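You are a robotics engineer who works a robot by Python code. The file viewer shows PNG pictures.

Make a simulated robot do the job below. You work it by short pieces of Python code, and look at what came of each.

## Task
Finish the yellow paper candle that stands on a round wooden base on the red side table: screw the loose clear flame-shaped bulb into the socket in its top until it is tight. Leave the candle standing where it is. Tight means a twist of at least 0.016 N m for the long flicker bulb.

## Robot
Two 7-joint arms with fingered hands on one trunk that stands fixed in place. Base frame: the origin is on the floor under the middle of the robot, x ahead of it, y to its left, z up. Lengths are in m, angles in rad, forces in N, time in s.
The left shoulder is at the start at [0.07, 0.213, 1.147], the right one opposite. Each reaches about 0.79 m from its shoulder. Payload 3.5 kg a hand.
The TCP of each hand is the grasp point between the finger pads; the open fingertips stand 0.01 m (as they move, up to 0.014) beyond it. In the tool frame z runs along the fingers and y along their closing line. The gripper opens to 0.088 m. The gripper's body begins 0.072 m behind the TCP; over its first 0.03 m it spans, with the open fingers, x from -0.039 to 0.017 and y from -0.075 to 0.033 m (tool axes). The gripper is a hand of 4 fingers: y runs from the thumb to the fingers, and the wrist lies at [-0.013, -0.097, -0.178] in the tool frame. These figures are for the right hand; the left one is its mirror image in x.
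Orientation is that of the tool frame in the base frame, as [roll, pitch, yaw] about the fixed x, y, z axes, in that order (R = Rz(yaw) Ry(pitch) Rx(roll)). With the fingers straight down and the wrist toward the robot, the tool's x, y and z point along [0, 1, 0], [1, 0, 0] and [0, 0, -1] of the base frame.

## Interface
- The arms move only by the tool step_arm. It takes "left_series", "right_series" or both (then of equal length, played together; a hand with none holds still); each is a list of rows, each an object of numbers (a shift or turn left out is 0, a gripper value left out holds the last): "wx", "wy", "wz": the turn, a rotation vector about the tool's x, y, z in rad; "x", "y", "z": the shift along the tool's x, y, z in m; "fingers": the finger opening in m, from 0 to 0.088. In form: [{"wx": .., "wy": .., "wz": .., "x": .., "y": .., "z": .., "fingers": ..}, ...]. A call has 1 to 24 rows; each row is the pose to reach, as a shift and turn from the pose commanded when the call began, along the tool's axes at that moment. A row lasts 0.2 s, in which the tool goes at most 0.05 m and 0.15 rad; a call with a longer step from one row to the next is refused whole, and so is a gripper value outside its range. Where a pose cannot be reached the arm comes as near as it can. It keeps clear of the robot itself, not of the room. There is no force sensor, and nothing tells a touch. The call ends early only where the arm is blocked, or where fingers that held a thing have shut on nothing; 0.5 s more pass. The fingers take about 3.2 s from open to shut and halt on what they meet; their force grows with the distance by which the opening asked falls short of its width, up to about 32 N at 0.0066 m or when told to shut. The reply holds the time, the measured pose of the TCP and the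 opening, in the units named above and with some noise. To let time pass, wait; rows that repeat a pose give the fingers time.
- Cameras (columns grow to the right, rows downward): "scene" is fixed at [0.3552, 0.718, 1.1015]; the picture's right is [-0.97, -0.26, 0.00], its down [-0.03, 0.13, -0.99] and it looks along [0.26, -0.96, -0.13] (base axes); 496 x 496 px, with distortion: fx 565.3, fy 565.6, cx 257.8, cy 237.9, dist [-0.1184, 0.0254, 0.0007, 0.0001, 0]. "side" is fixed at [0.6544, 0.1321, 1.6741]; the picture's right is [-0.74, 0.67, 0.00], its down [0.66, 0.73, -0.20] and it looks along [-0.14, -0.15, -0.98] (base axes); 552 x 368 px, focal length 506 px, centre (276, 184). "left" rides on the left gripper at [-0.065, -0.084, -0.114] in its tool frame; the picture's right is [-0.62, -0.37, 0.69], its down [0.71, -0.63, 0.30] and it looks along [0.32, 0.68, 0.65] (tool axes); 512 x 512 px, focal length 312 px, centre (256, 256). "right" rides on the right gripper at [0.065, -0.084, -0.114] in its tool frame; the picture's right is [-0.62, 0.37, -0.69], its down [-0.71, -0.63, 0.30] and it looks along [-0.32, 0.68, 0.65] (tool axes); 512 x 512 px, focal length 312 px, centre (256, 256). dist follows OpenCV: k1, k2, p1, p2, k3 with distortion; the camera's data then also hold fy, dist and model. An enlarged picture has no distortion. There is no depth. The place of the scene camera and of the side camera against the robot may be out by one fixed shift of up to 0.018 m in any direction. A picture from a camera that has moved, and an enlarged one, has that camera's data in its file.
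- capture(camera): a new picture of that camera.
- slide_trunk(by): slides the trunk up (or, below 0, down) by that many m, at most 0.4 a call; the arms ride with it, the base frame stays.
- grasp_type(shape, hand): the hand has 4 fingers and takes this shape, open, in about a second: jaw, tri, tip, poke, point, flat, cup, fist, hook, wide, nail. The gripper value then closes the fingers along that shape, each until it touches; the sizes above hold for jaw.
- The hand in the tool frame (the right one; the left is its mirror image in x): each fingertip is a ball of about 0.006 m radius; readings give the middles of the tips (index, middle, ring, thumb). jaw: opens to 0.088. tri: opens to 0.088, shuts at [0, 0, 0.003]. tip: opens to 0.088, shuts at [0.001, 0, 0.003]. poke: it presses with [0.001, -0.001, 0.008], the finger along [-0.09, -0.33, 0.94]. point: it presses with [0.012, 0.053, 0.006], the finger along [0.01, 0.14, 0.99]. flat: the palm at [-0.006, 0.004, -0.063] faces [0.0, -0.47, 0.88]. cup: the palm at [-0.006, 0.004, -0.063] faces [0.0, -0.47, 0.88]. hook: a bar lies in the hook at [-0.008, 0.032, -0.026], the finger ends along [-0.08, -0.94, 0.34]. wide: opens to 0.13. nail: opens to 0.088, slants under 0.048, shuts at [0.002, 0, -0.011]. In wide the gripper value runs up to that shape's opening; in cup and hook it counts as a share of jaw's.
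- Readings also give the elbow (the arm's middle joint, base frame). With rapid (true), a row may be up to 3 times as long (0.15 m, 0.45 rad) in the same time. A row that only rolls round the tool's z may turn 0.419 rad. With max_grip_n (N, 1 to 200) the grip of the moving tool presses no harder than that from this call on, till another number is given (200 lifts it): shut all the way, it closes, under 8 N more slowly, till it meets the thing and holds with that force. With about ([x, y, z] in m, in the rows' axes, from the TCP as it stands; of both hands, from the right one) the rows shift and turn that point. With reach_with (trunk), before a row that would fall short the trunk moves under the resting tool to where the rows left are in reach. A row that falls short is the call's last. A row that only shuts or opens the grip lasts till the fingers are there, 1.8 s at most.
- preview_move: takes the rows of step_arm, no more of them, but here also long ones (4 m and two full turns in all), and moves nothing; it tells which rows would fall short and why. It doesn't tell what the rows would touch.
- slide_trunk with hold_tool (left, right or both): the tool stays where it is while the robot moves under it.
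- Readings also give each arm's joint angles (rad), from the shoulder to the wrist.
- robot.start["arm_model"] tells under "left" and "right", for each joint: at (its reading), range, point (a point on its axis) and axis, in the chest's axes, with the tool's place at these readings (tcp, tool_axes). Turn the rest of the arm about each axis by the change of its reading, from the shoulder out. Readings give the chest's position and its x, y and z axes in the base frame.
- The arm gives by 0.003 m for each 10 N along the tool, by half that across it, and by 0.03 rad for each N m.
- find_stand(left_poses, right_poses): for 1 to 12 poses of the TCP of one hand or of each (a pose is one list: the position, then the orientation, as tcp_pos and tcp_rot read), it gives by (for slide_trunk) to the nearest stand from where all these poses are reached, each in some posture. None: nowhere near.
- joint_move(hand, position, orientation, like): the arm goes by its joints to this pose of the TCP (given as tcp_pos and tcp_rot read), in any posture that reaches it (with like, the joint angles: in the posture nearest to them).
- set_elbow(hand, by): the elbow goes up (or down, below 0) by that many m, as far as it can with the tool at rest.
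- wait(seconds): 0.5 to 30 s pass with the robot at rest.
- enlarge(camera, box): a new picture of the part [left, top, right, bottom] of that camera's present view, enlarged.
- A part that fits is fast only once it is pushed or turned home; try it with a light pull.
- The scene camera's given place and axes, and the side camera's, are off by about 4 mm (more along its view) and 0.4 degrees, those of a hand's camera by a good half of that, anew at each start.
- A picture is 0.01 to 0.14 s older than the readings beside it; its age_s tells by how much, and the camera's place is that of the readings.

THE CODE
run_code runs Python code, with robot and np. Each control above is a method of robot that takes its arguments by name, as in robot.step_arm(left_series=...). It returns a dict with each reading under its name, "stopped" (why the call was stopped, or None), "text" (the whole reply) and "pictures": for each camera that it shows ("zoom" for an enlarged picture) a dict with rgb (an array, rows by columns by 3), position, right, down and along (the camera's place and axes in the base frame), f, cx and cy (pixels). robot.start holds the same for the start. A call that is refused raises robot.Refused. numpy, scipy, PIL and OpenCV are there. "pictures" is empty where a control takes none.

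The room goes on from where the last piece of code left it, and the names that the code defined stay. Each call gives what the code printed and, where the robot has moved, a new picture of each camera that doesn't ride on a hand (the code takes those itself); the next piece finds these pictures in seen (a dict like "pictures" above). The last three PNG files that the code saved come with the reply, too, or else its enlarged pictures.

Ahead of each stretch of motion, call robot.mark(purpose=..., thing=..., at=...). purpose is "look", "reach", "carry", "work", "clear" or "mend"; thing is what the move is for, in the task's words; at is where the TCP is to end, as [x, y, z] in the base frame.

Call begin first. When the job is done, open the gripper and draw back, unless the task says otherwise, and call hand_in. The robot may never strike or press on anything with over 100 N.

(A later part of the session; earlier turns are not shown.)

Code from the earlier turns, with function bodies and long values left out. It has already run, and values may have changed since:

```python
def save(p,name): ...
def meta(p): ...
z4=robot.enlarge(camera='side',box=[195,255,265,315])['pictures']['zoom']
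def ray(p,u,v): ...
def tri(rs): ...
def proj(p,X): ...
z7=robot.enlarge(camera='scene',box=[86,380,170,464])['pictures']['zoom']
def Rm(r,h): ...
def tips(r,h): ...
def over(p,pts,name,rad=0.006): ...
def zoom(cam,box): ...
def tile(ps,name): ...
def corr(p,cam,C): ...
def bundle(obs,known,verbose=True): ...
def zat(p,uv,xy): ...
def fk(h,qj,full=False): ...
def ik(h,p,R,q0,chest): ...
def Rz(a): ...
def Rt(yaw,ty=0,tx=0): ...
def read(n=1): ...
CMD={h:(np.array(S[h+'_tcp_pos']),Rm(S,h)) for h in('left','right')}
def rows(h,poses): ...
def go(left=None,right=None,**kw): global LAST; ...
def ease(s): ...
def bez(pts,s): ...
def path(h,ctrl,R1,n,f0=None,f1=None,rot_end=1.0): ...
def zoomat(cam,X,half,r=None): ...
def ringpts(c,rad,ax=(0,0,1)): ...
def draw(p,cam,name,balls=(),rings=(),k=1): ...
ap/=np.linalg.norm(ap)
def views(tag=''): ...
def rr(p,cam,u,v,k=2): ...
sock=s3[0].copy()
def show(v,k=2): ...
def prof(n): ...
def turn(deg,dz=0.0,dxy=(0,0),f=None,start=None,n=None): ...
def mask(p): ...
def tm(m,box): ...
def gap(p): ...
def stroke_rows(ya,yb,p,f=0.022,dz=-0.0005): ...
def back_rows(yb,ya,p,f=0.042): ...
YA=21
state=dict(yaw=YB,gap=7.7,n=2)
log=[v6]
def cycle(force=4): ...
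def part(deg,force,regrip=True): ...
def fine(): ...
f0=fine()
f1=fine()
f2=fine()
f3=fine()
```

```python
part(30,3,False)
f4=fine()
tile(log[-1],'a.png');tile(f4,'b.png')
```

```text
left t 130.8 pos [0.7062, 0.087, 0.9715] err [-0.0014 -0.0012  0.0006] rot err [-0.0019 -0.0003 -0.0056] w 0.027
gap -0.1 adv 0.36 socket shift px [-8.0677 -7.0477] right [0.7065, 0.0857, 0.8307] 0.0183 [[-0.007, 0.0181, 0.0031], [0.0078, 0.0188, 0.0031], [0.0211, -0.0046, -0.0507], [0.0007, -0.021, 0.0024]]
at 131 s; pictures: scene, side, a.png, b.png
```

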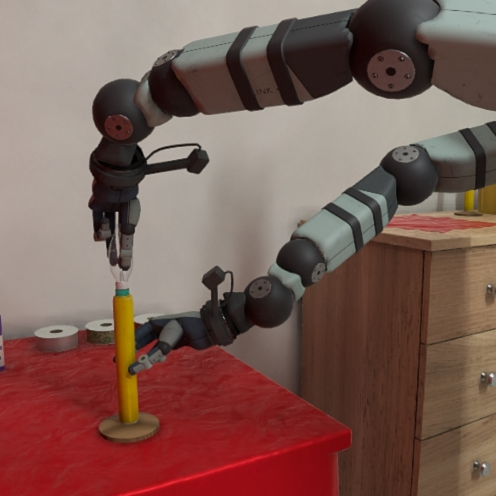

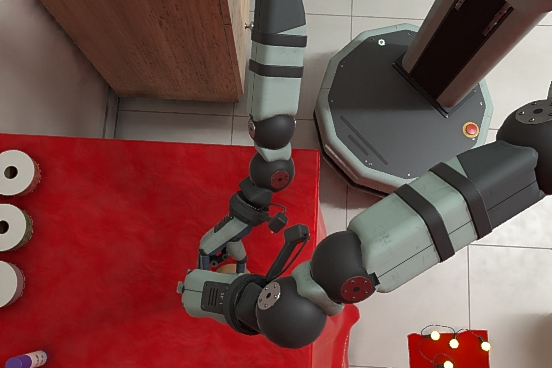

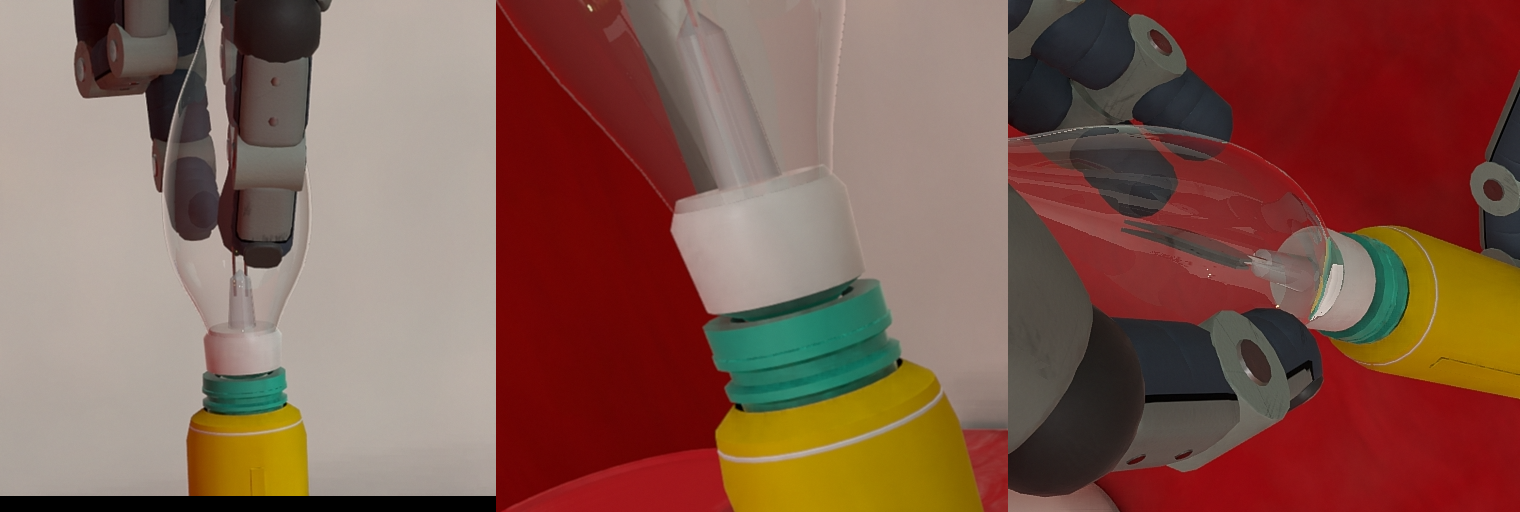

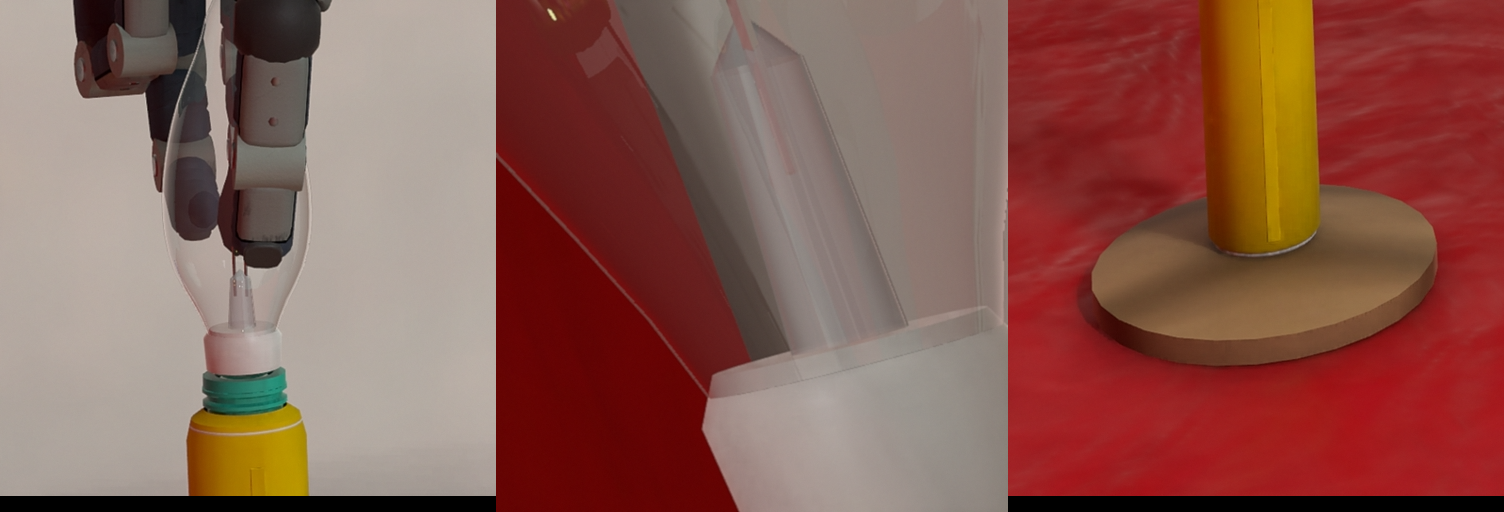

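```python
part(35,3)
f5=fine()
tile(log[-1],'a.png');tile(f5,'b.png')
```

```text
left t 136.7 pos [0.706, 0.087, 0.9698] err [-0.0016 -0.0012 -0.0007] rot err [-0.005  -0.0035 -0.0044] w 0.0257
gap -0.29 adv 0.19 socket shift px [-6.0705 -2.6447] right [0.7066, 0.0856, 0.8308] 0.0188 [[-0.0083, 0.019, 0.0039], [0.0078, 0.0188, 0.0031], [0.0218, -0.0048, -0.0497], [-0.0001, -0.0212, 0.0017]]
at 137 s; pictures: scene, side, a.png, b.png
```

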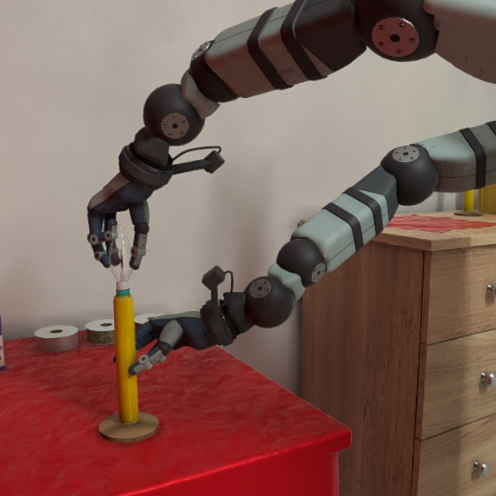

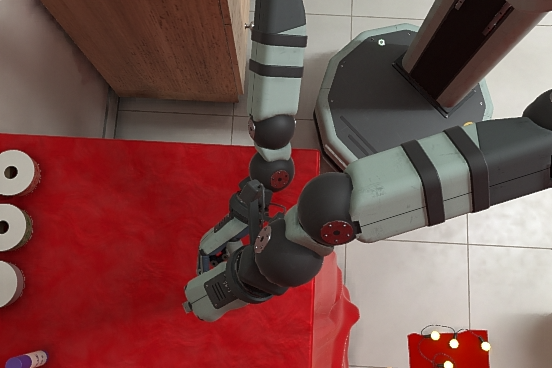

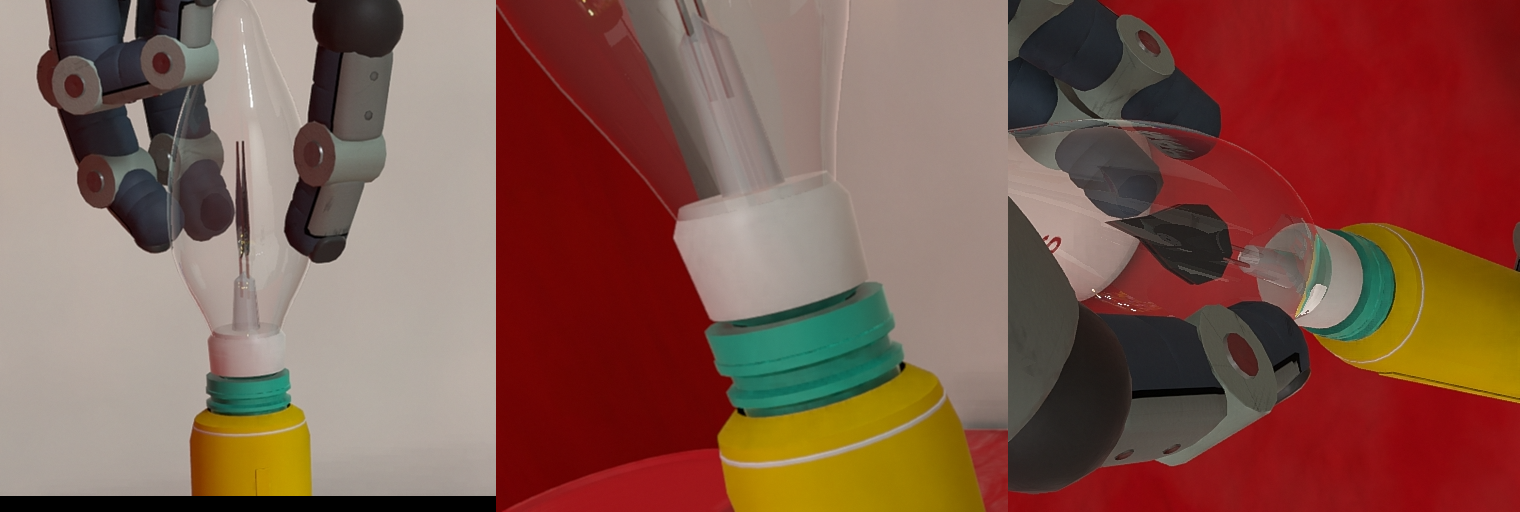

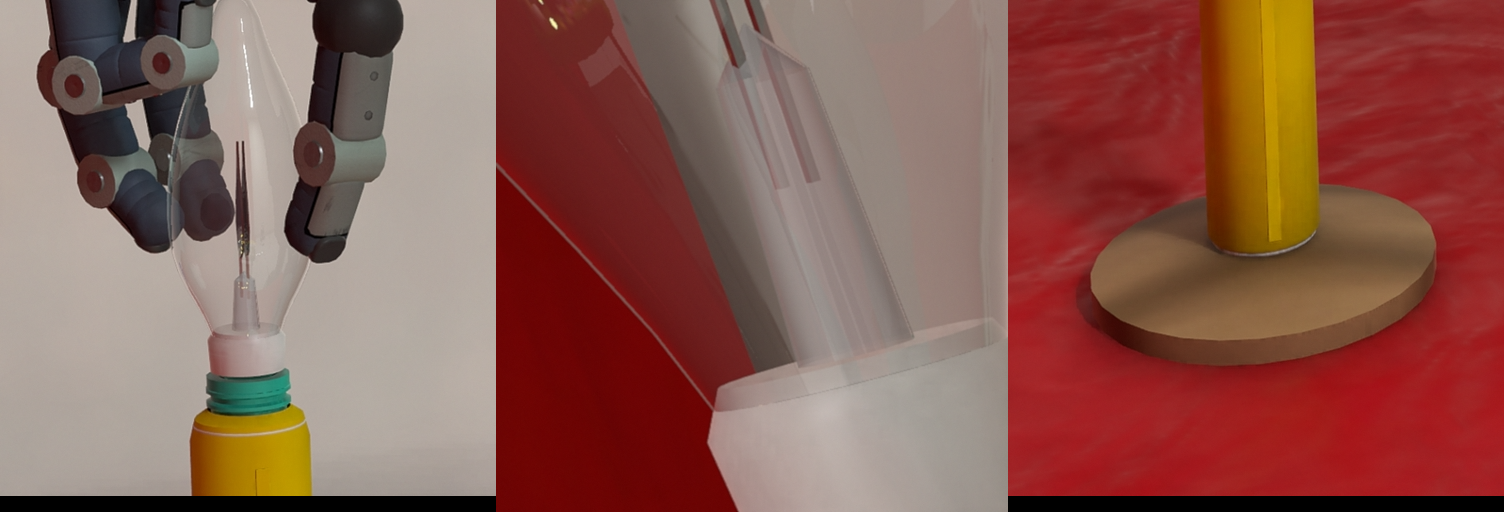

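```python
part(35,3,False)
f6=fine()
tile(log[-1],'a.png');tile(f6,'b.png')
```

```text
left t 138.9 pos [0.7052, 0.0863, 0.9705] err [-0.0024 -0.0019  0.    ] rot err [-0.0002  0.0011 -0.0036] w 0.0263
gap -0.51 adv 0.22 socket shift px [-3.7405 -2.9562] right [0.7066, 0.0856, 0.8308] 0.019 [[-0.0072, 0.0169, 0.0026], [0.0074, 0.0184, 0.003], [0.0216, -0.0049, -0.0512], [-0.0012, -0.0208, 0.0021]]
at 139 s; pictures: scene, side, a.png, b.png
```

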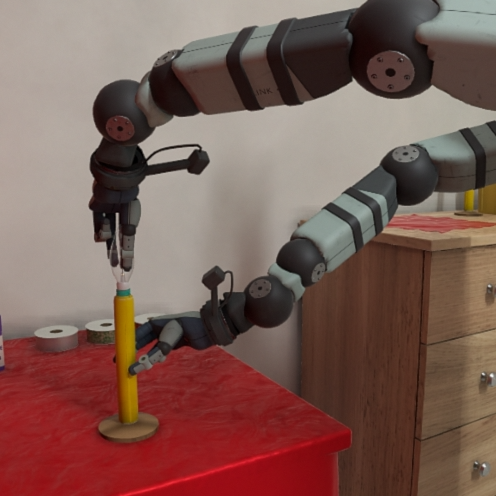

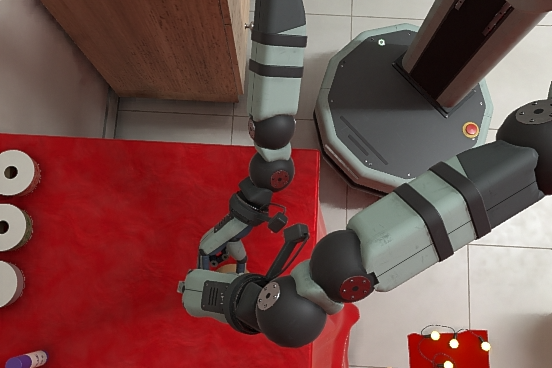

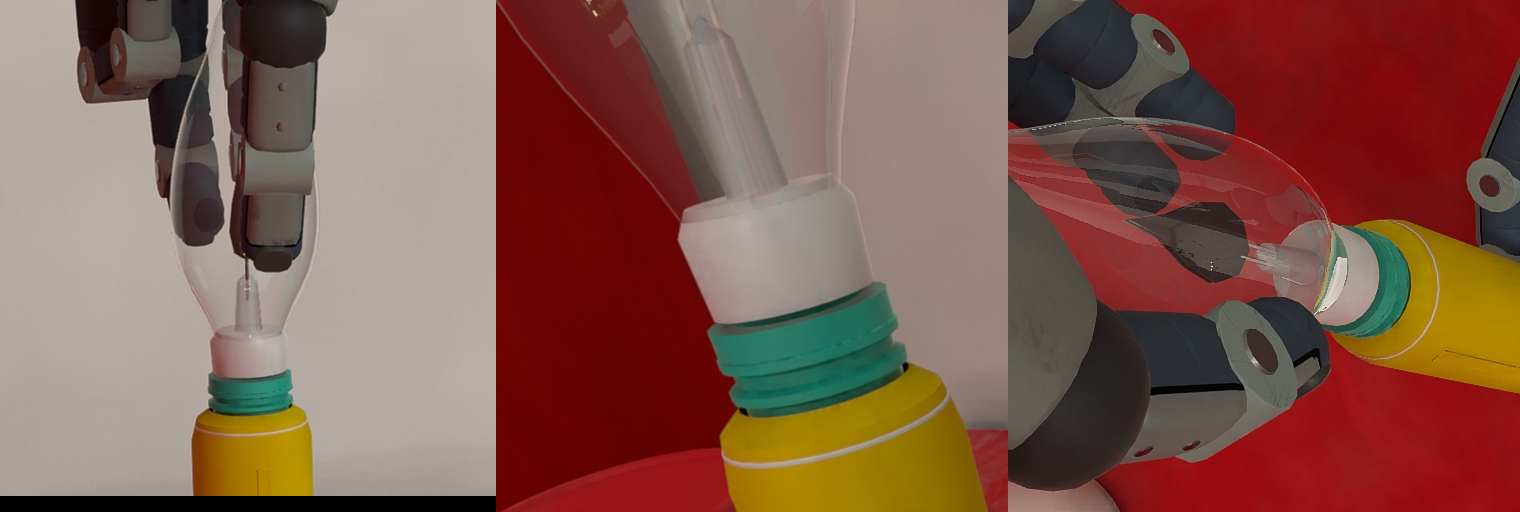

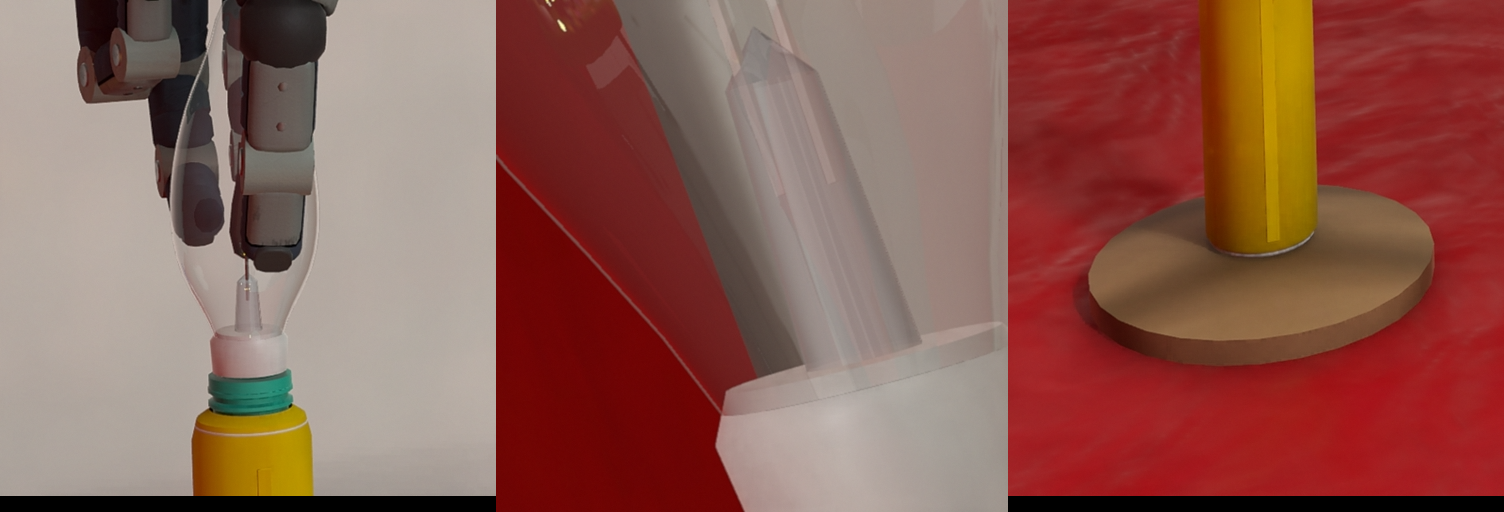

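```python
part(35,3)
f7=fine()
tile(log[-1],'a.png');tile(f7,'b.png')
```

```text
left t 144.9 pos [0.7058, 0.0881, 0.9701] err [-0.0018 -0.0001  0.    ] rot err [ 0.0052  0.0003 -0.0004] w 0.0258
gap -0.71 adv 0.2 socket shift px [-10.8179  -1.7825] right [0.7065, 0.0857, 0.8309] 0.0187 [[-0.0074, 0.0175, 0.0037], [0.0072, 0.0191, 0.0031], [0.0204, -0.0056, -0.0506], [-0.0001, -0.0203, 0.0018]]
at 145 s; pictures: scene, side, a.png, b.png
```

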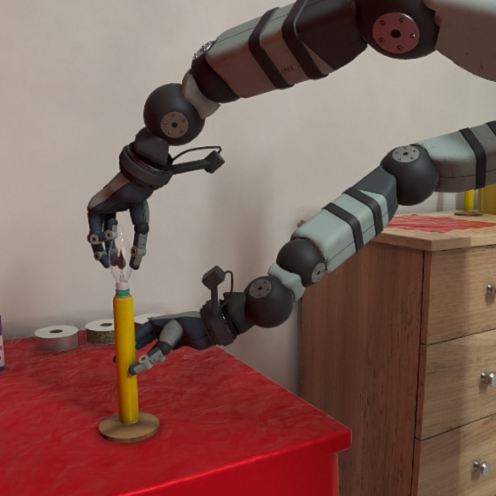

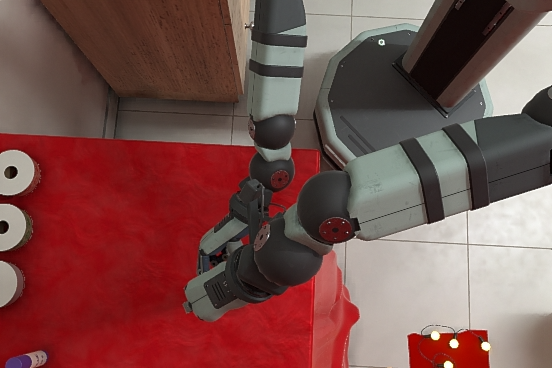

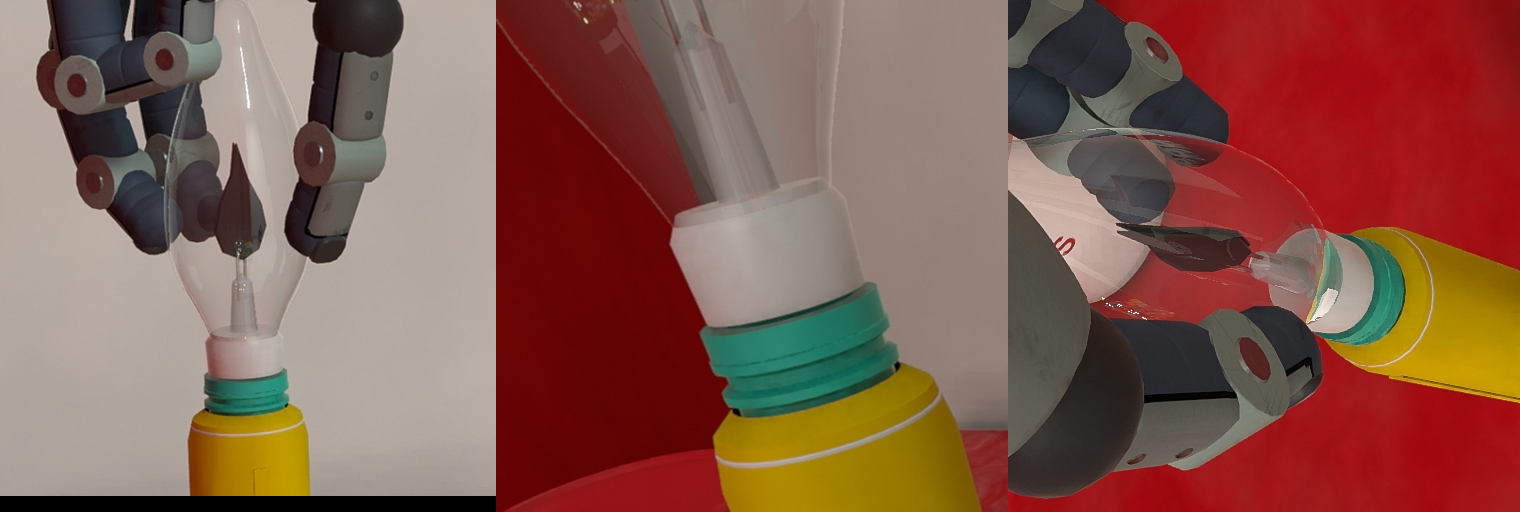

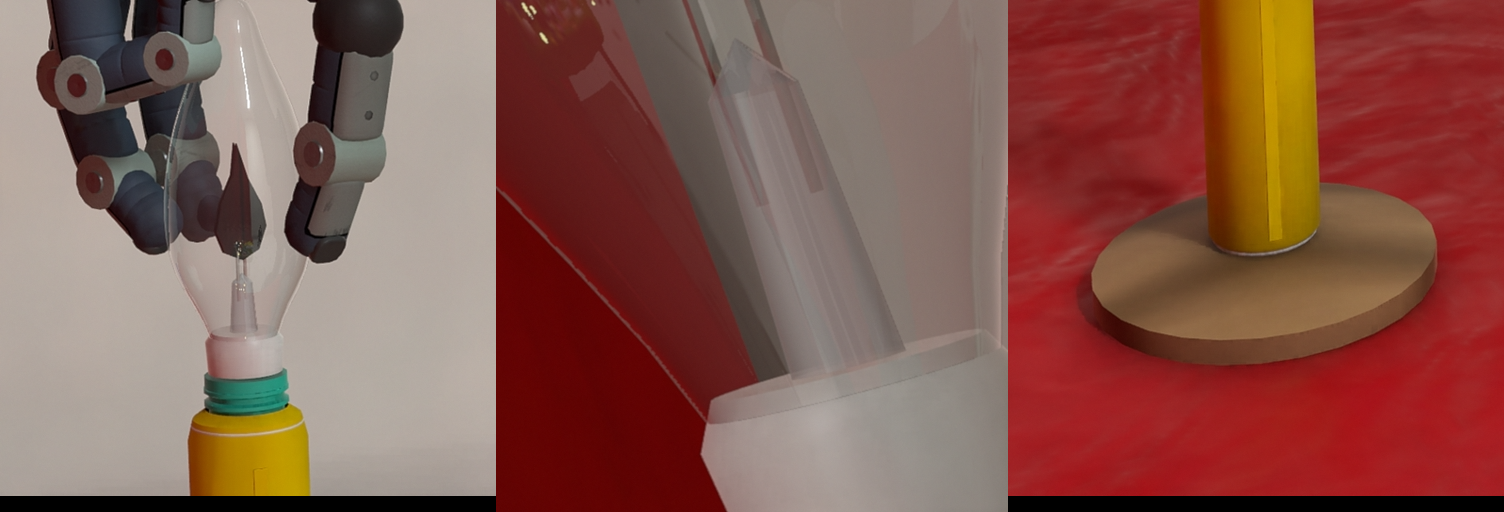

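```python
part(35,3,False)
f8=fine()
tile(log[-1],'a.png');tile(f8,'b.png')
```

```text
left t 146.3 pos [0.7061, 0.0877, 0.9698] err [-0.0015 -0.0005 -0.0002] rot err [ 0.0041  0.0023 -0.0026] w 0.0258
gap -1.09 adv 0.38 socket shift px [-6.4814 -7.4595] right [0.7066, 0.0858, 0.8308] 0.0182 [[-0.0074, 0.0175, 0.0037], [0.0072, 0.0191, 0.0031], [0.0204, -0.0056, -0.0506], [-0.0001, -0.0203, 0.0018]]
at 146 s; pictures: scene, side, a.png, b.png
```

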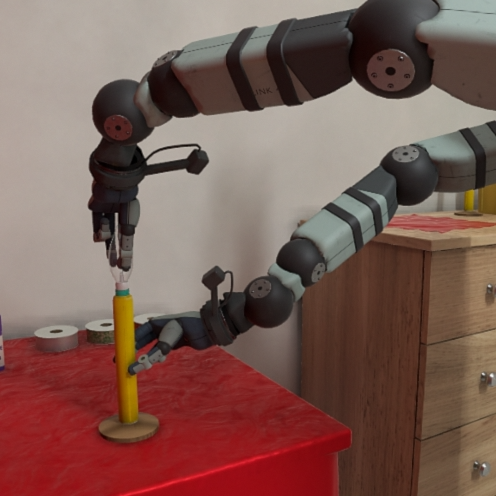

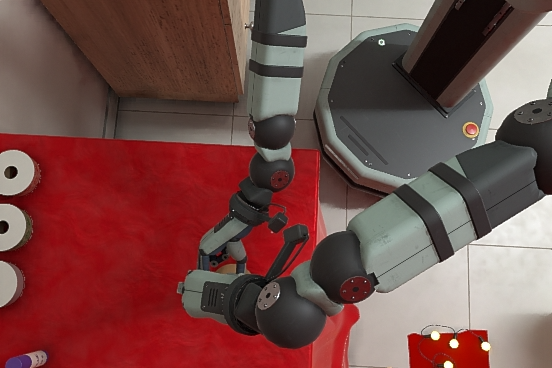

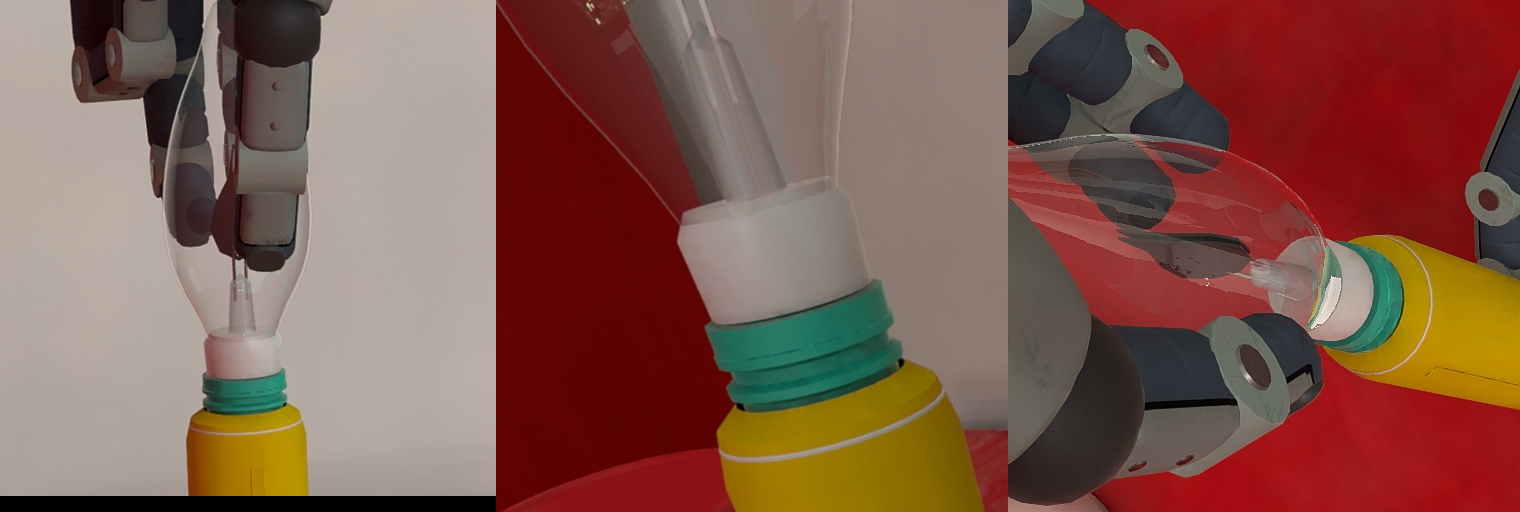

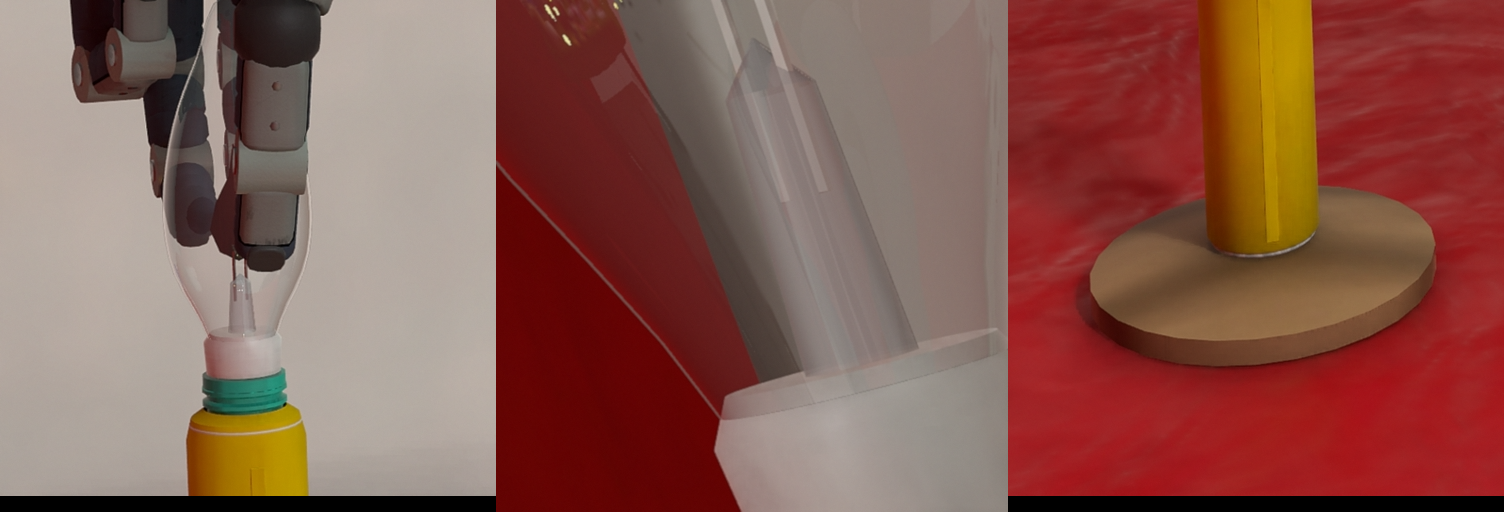

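```python
part(35,3)
f9=fine()
tile(log[-1],'a.png');tile(f9,'b.png')
```

```text
left t 151.5 pos [0.706, 0.0871, 0.9695] err [-0.0016 -0.0011  0.    ] rot err [-0.0004 -0.0015 -0.0055] w 0.0236
gap -1.14 adv 0.05 socket shift px [-4.3076 -2.5455] right [0.7065, 0.0858, 0.8309] 0.0187 [[-0.008, 0.0168, 0.0033], [0.0069, 0.0168, 0.0041], [0.0219, -0.0057, -0.05], [0.0002, -0.0209, 0.0031]]
at 152 s; pictures: scene, side, a.png, b.png
```

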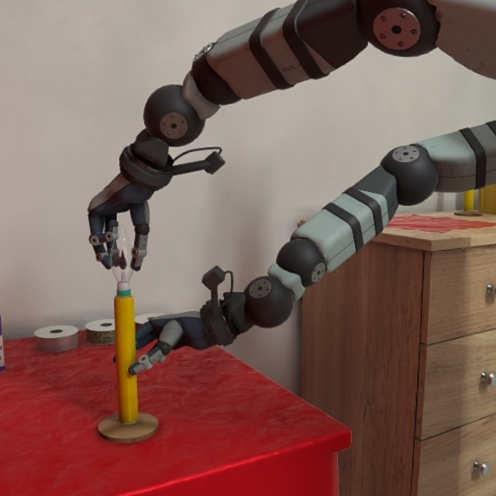

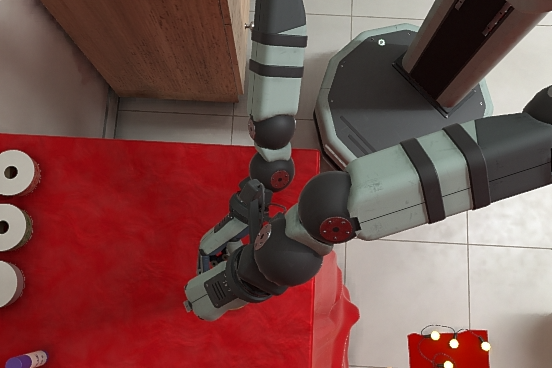

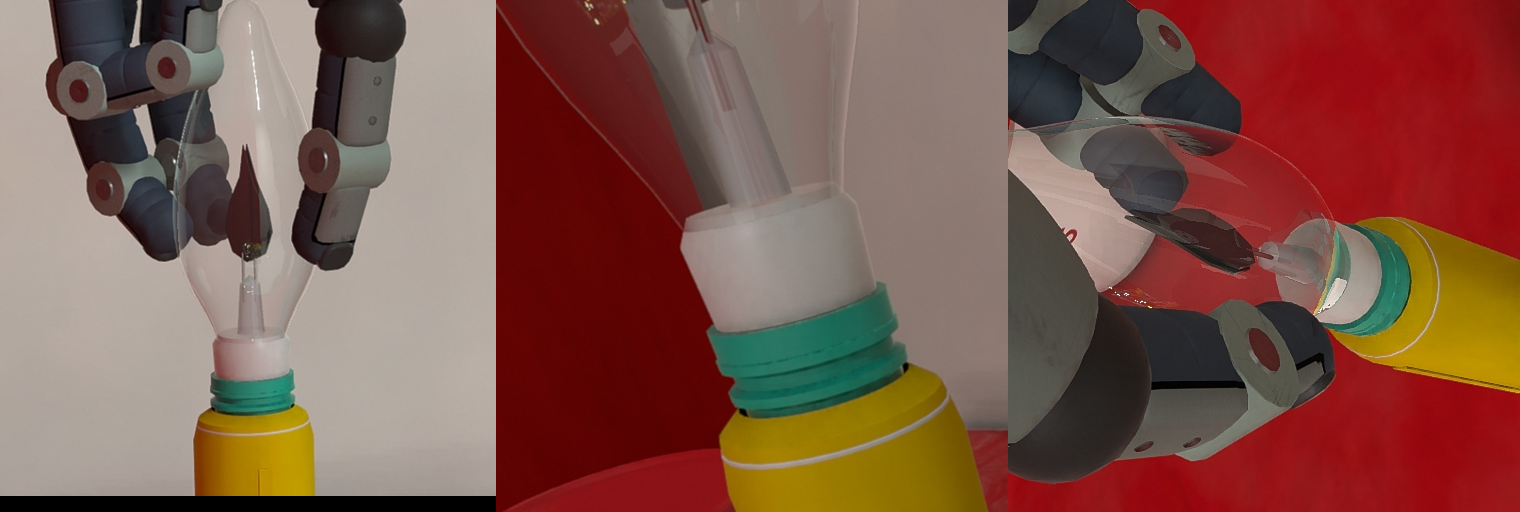

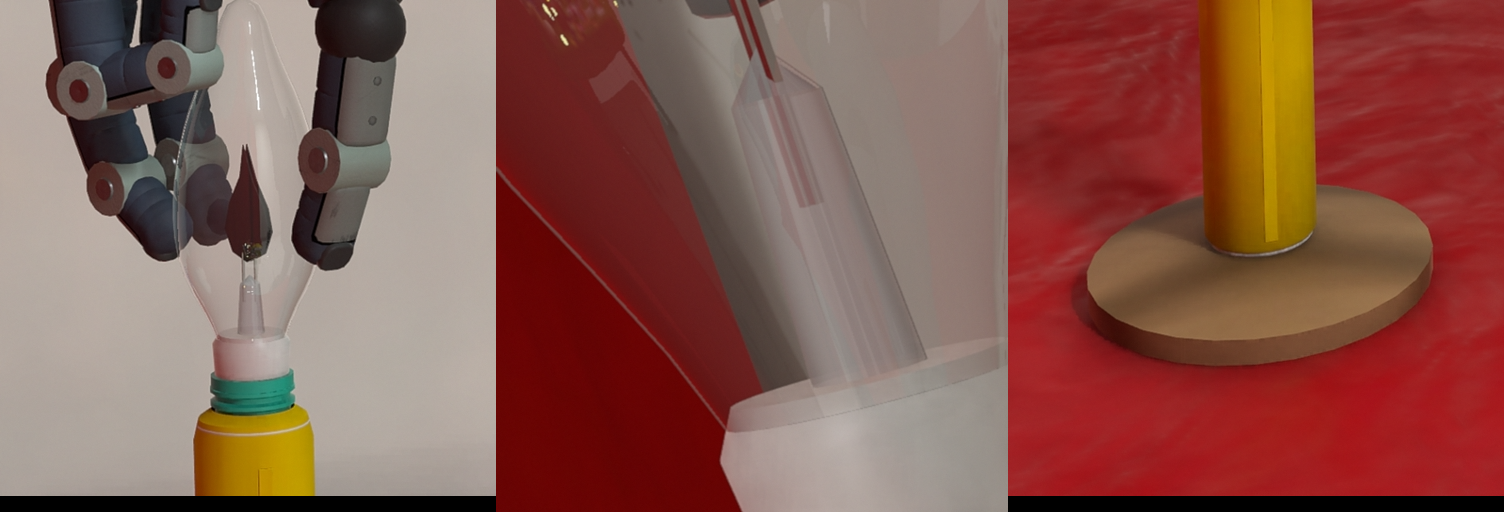

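```python
part(35,3,False)
f10=fine()
tile(log[-1],'a.png');tile(f10,'b.png')
```

```text
left t 153.0 pos [0.7069, 0.0886, 0.9689] err [-0.0007  0.0004 -0.0006] rot err [0.004  0.0009 0.0014] w 0.0235
gap -1.37 adv 0.23 socket shift px [-6.9719 -3.893 ] right [0.7064, 0.0858, 0.8308] 0.019 [[-0.008, 0.0168, 0.0033], [0.0069, 0.0168, 0.0041], [0.0219, -0.0057, -0.05], [-0.0013, -0.0213, 0.0034]]
at 153 s; pictures: scene, side, a.png, b.png
```

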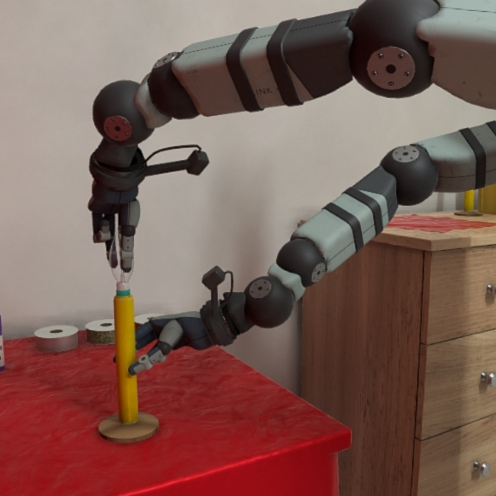

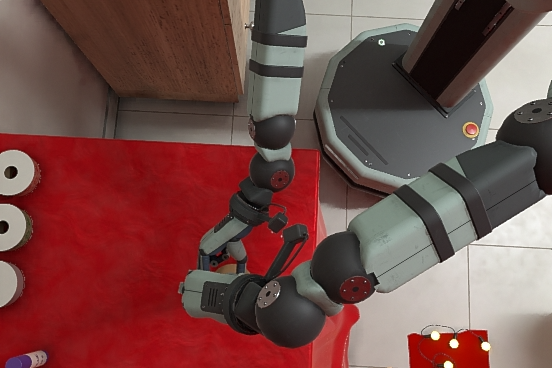

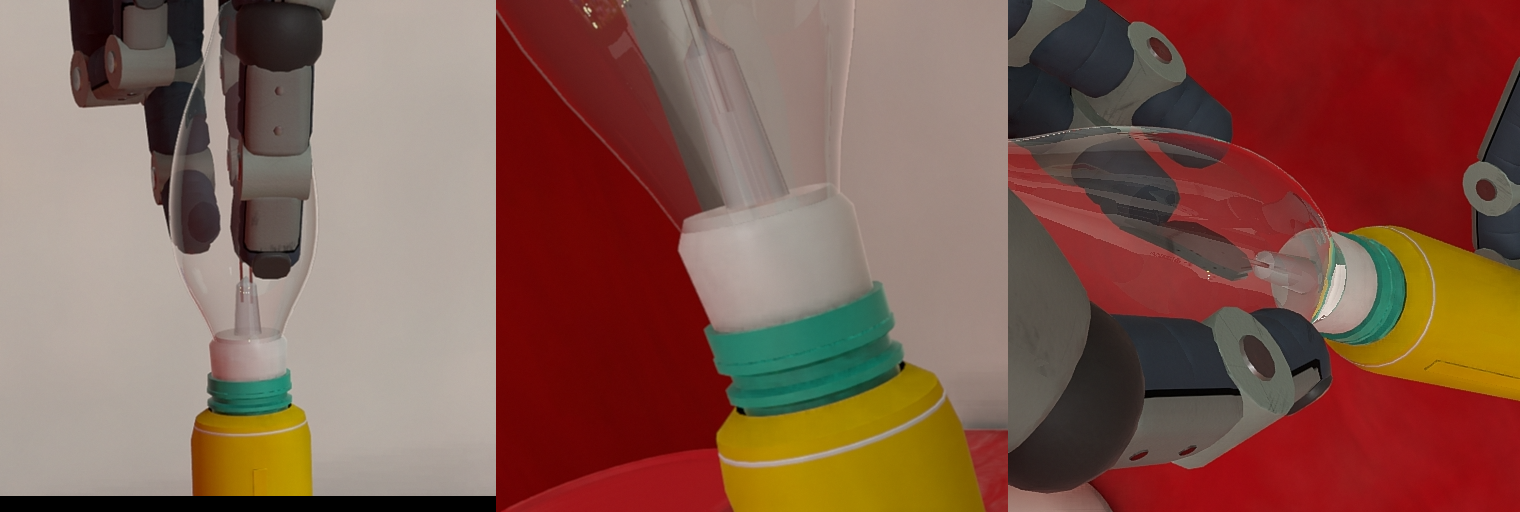

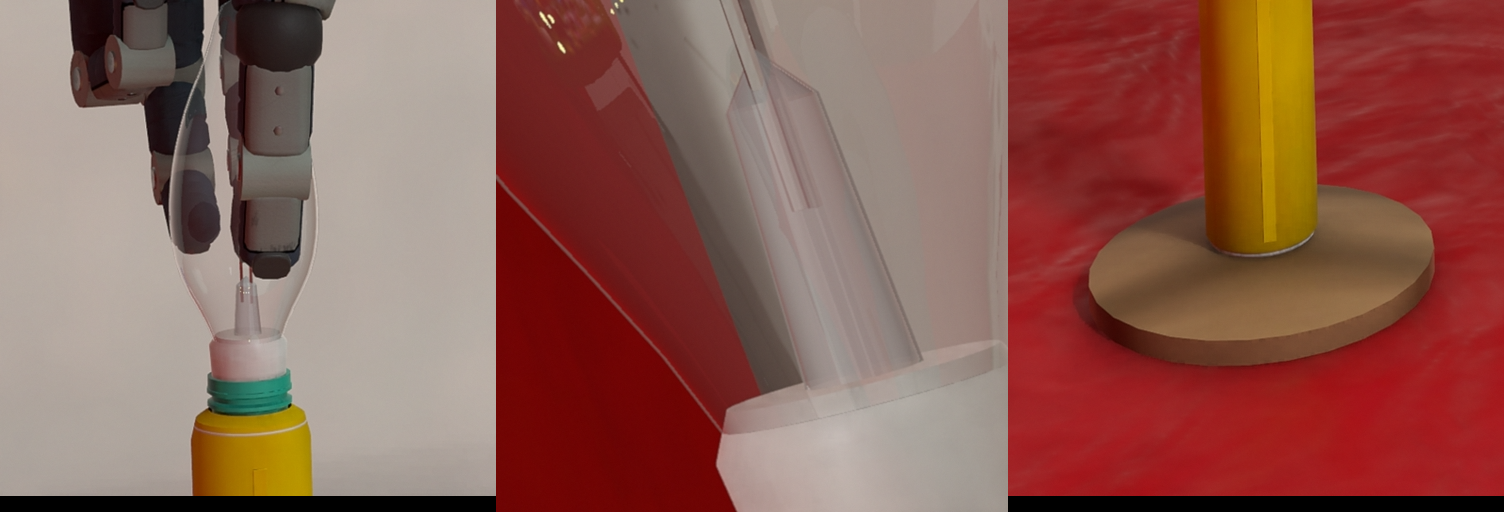

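```python
part(25,3)
f11=fine()
tile(log[-1],'a.png');tile(f11,'b.png')
```

```text
left t 158.1 pos [0.707, 0.0874, 0.9703] err [-0.0006 -0.0008  0.0011] rot err [ 0.0029 -0.0018  0.003 ] w 0.0256
gap -1.51 adv 0.14 socket shift px [  7.1949 -14.0569] right [0.7066, 0.0855, 0.831] 0.0191 [[-0.0066, 0.0179, 0.0034], [0.0078, 0.0176, 0.0031], [0.0219, -0.0057, -0.05], [-0.0023, -0.0197, 0.0024]]
at 158 s; pictures: scene, side, a.png, b.png
```

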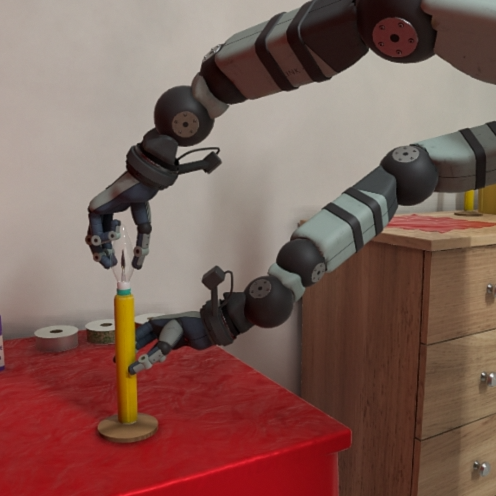

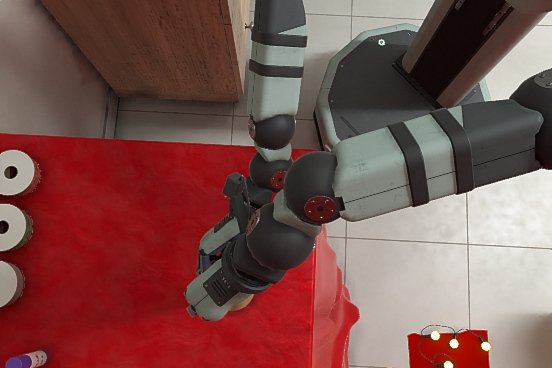

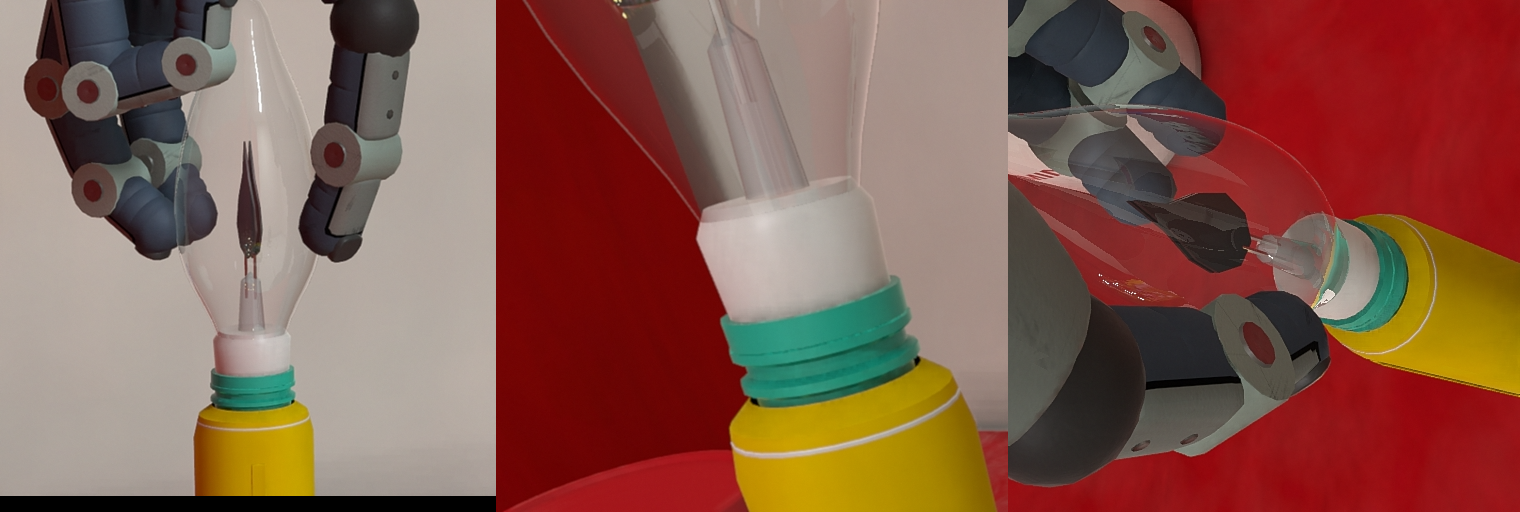

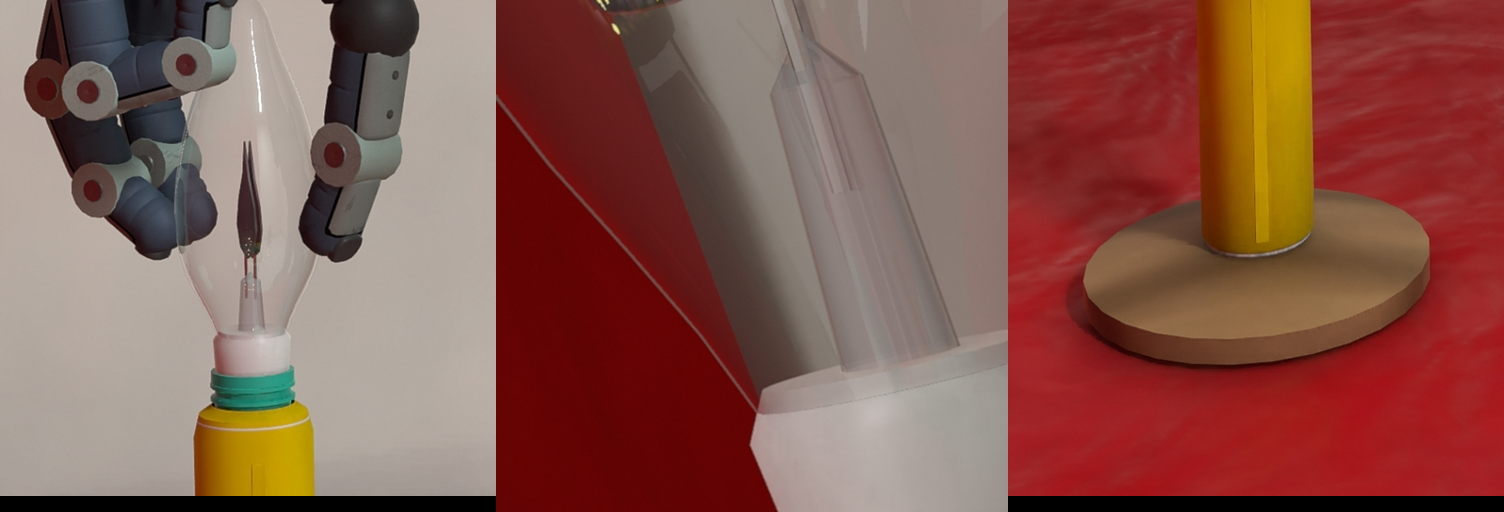

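```python
p0,R0=CMD['left']
pe=np.array([0.61,0.14,1.10])
pp=[(p0,R0,0.052)]+path('left',[p0+[0,0,0.09],p0+[0,0,0.12],p0+[-0.01,0.005,0.13],pe],R0,12,f1=0.075)
for p,R,f in pp: print(p)
pv=robot.preview_move(left_series=rows('left',pp))['text'];print(pv)
if pv.startswith('every'):
    robot.mark(purpose='clear',thing='clear flame-shaped bulb',at=[float(v) for v in pe])
    r=go(left=pp)
    f12=fine();vv=zoom('right',[70,0,230,160]);print(gap(vv))
    tile(f12,'a.png');tile([vv,zoom('side',[195,255,265,315])],'b.png')
```

```text
[0.7076 0.0882 0.9692]
[0.7076 0.0882 0.9735]
[0.7076 0.0882 0.9852]
[0.7075 0.0882 1.003 ]
[0.7073 0.0884 1.0253]
[0.7059 0.0891 1.0505]
[0.6996 0.0924 1.0762]
[0.6813 0.1021 1.0922]
[0.6594 0.1136 1.0974]
[0.6398 0.1241 1.0991]
[0.6241 0.1324 1.0998]
[0.6138 0.138  1.1   ]
[0.61 0.14 1.1 ]
every row is in reach
left fingertips at the last pose, as now bent (base frame): [[0.626, 0.131, 1.097], [0.626, 0.146, 1.097], [0.604, 0.161, 1.15], [0.588, 0.139, 1.098]]
left t 162.7 pos [0.6094, 0.1405, 1.1003] err [-0.0006  0.0005  0.0003] rot err [ 0.0029 -0.0018  0.003 ] w 0.0777
(np.float64(-1.36), array([ 40.1414, 122.1994]), array([-6.658 , -0.0948]))
at 163 s; pictures: scene, side, a.png, b.png
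```

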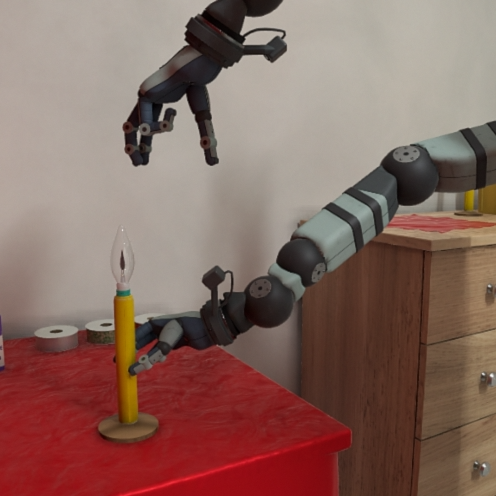

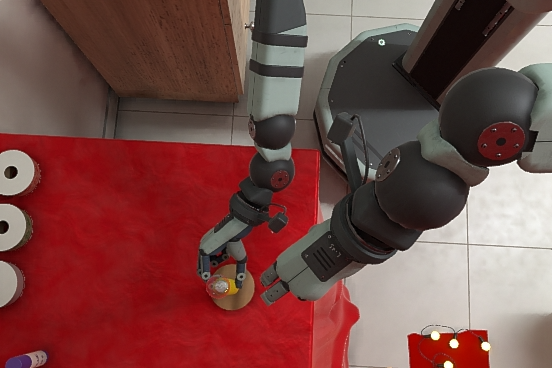

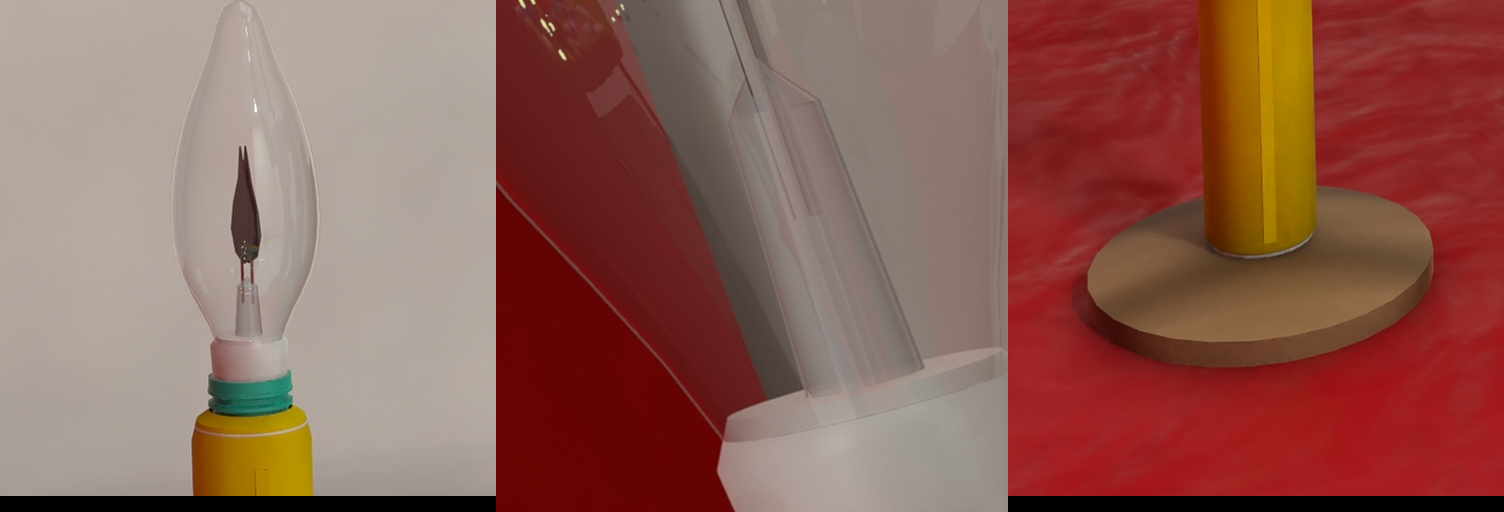

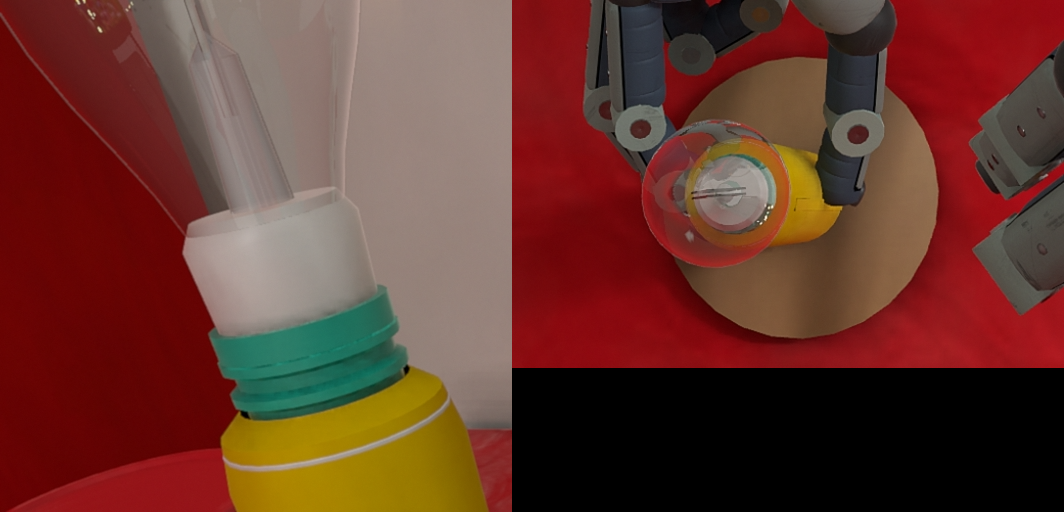

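```python
p0,R0=CMD['right']
pe=p0-0.14*ap+[0,0,0.03]
pp=[(p0,R0,0.052)]+path('right',[p0-0.07*ap,pe],R0,9,f1=0.08)
pv=robot.preview_move(right_series=rows('right',pp))['text'];print(pv)
if pv.startswith('every'):
    robot.mark(purpose='clear',thing='yellow paper candle',at=[float(v) for v in pe])
    r=go(right=pp)
    e1=zoomat('scene',[sock[0],sock[1],0.962],42);e2=zoom('scene',[86,380,170,464]);e3=zoom('side',[195,255,265,315])
    tile([e1,z7,e2],'a.png');tile([z4,e3],'b.png')
```

```text
every row is in reach
right fingertips at the last pose, as now bent (base frame): [[0.642, -0.034, 0.866], [0.638, -0.04, 0.853], [0.591, -0.078, 0.87], [0.612, -0.019, 0.859]]
right t 166.9 pos [0.6266, -0.0316, 0.8609] err [ 0.0003 -0.0014  0.0009] rot err [-0.0025  0.0002 -0.0016] w 0.0808
at 167 s; pictures: scene, side, a.png, b.png
```

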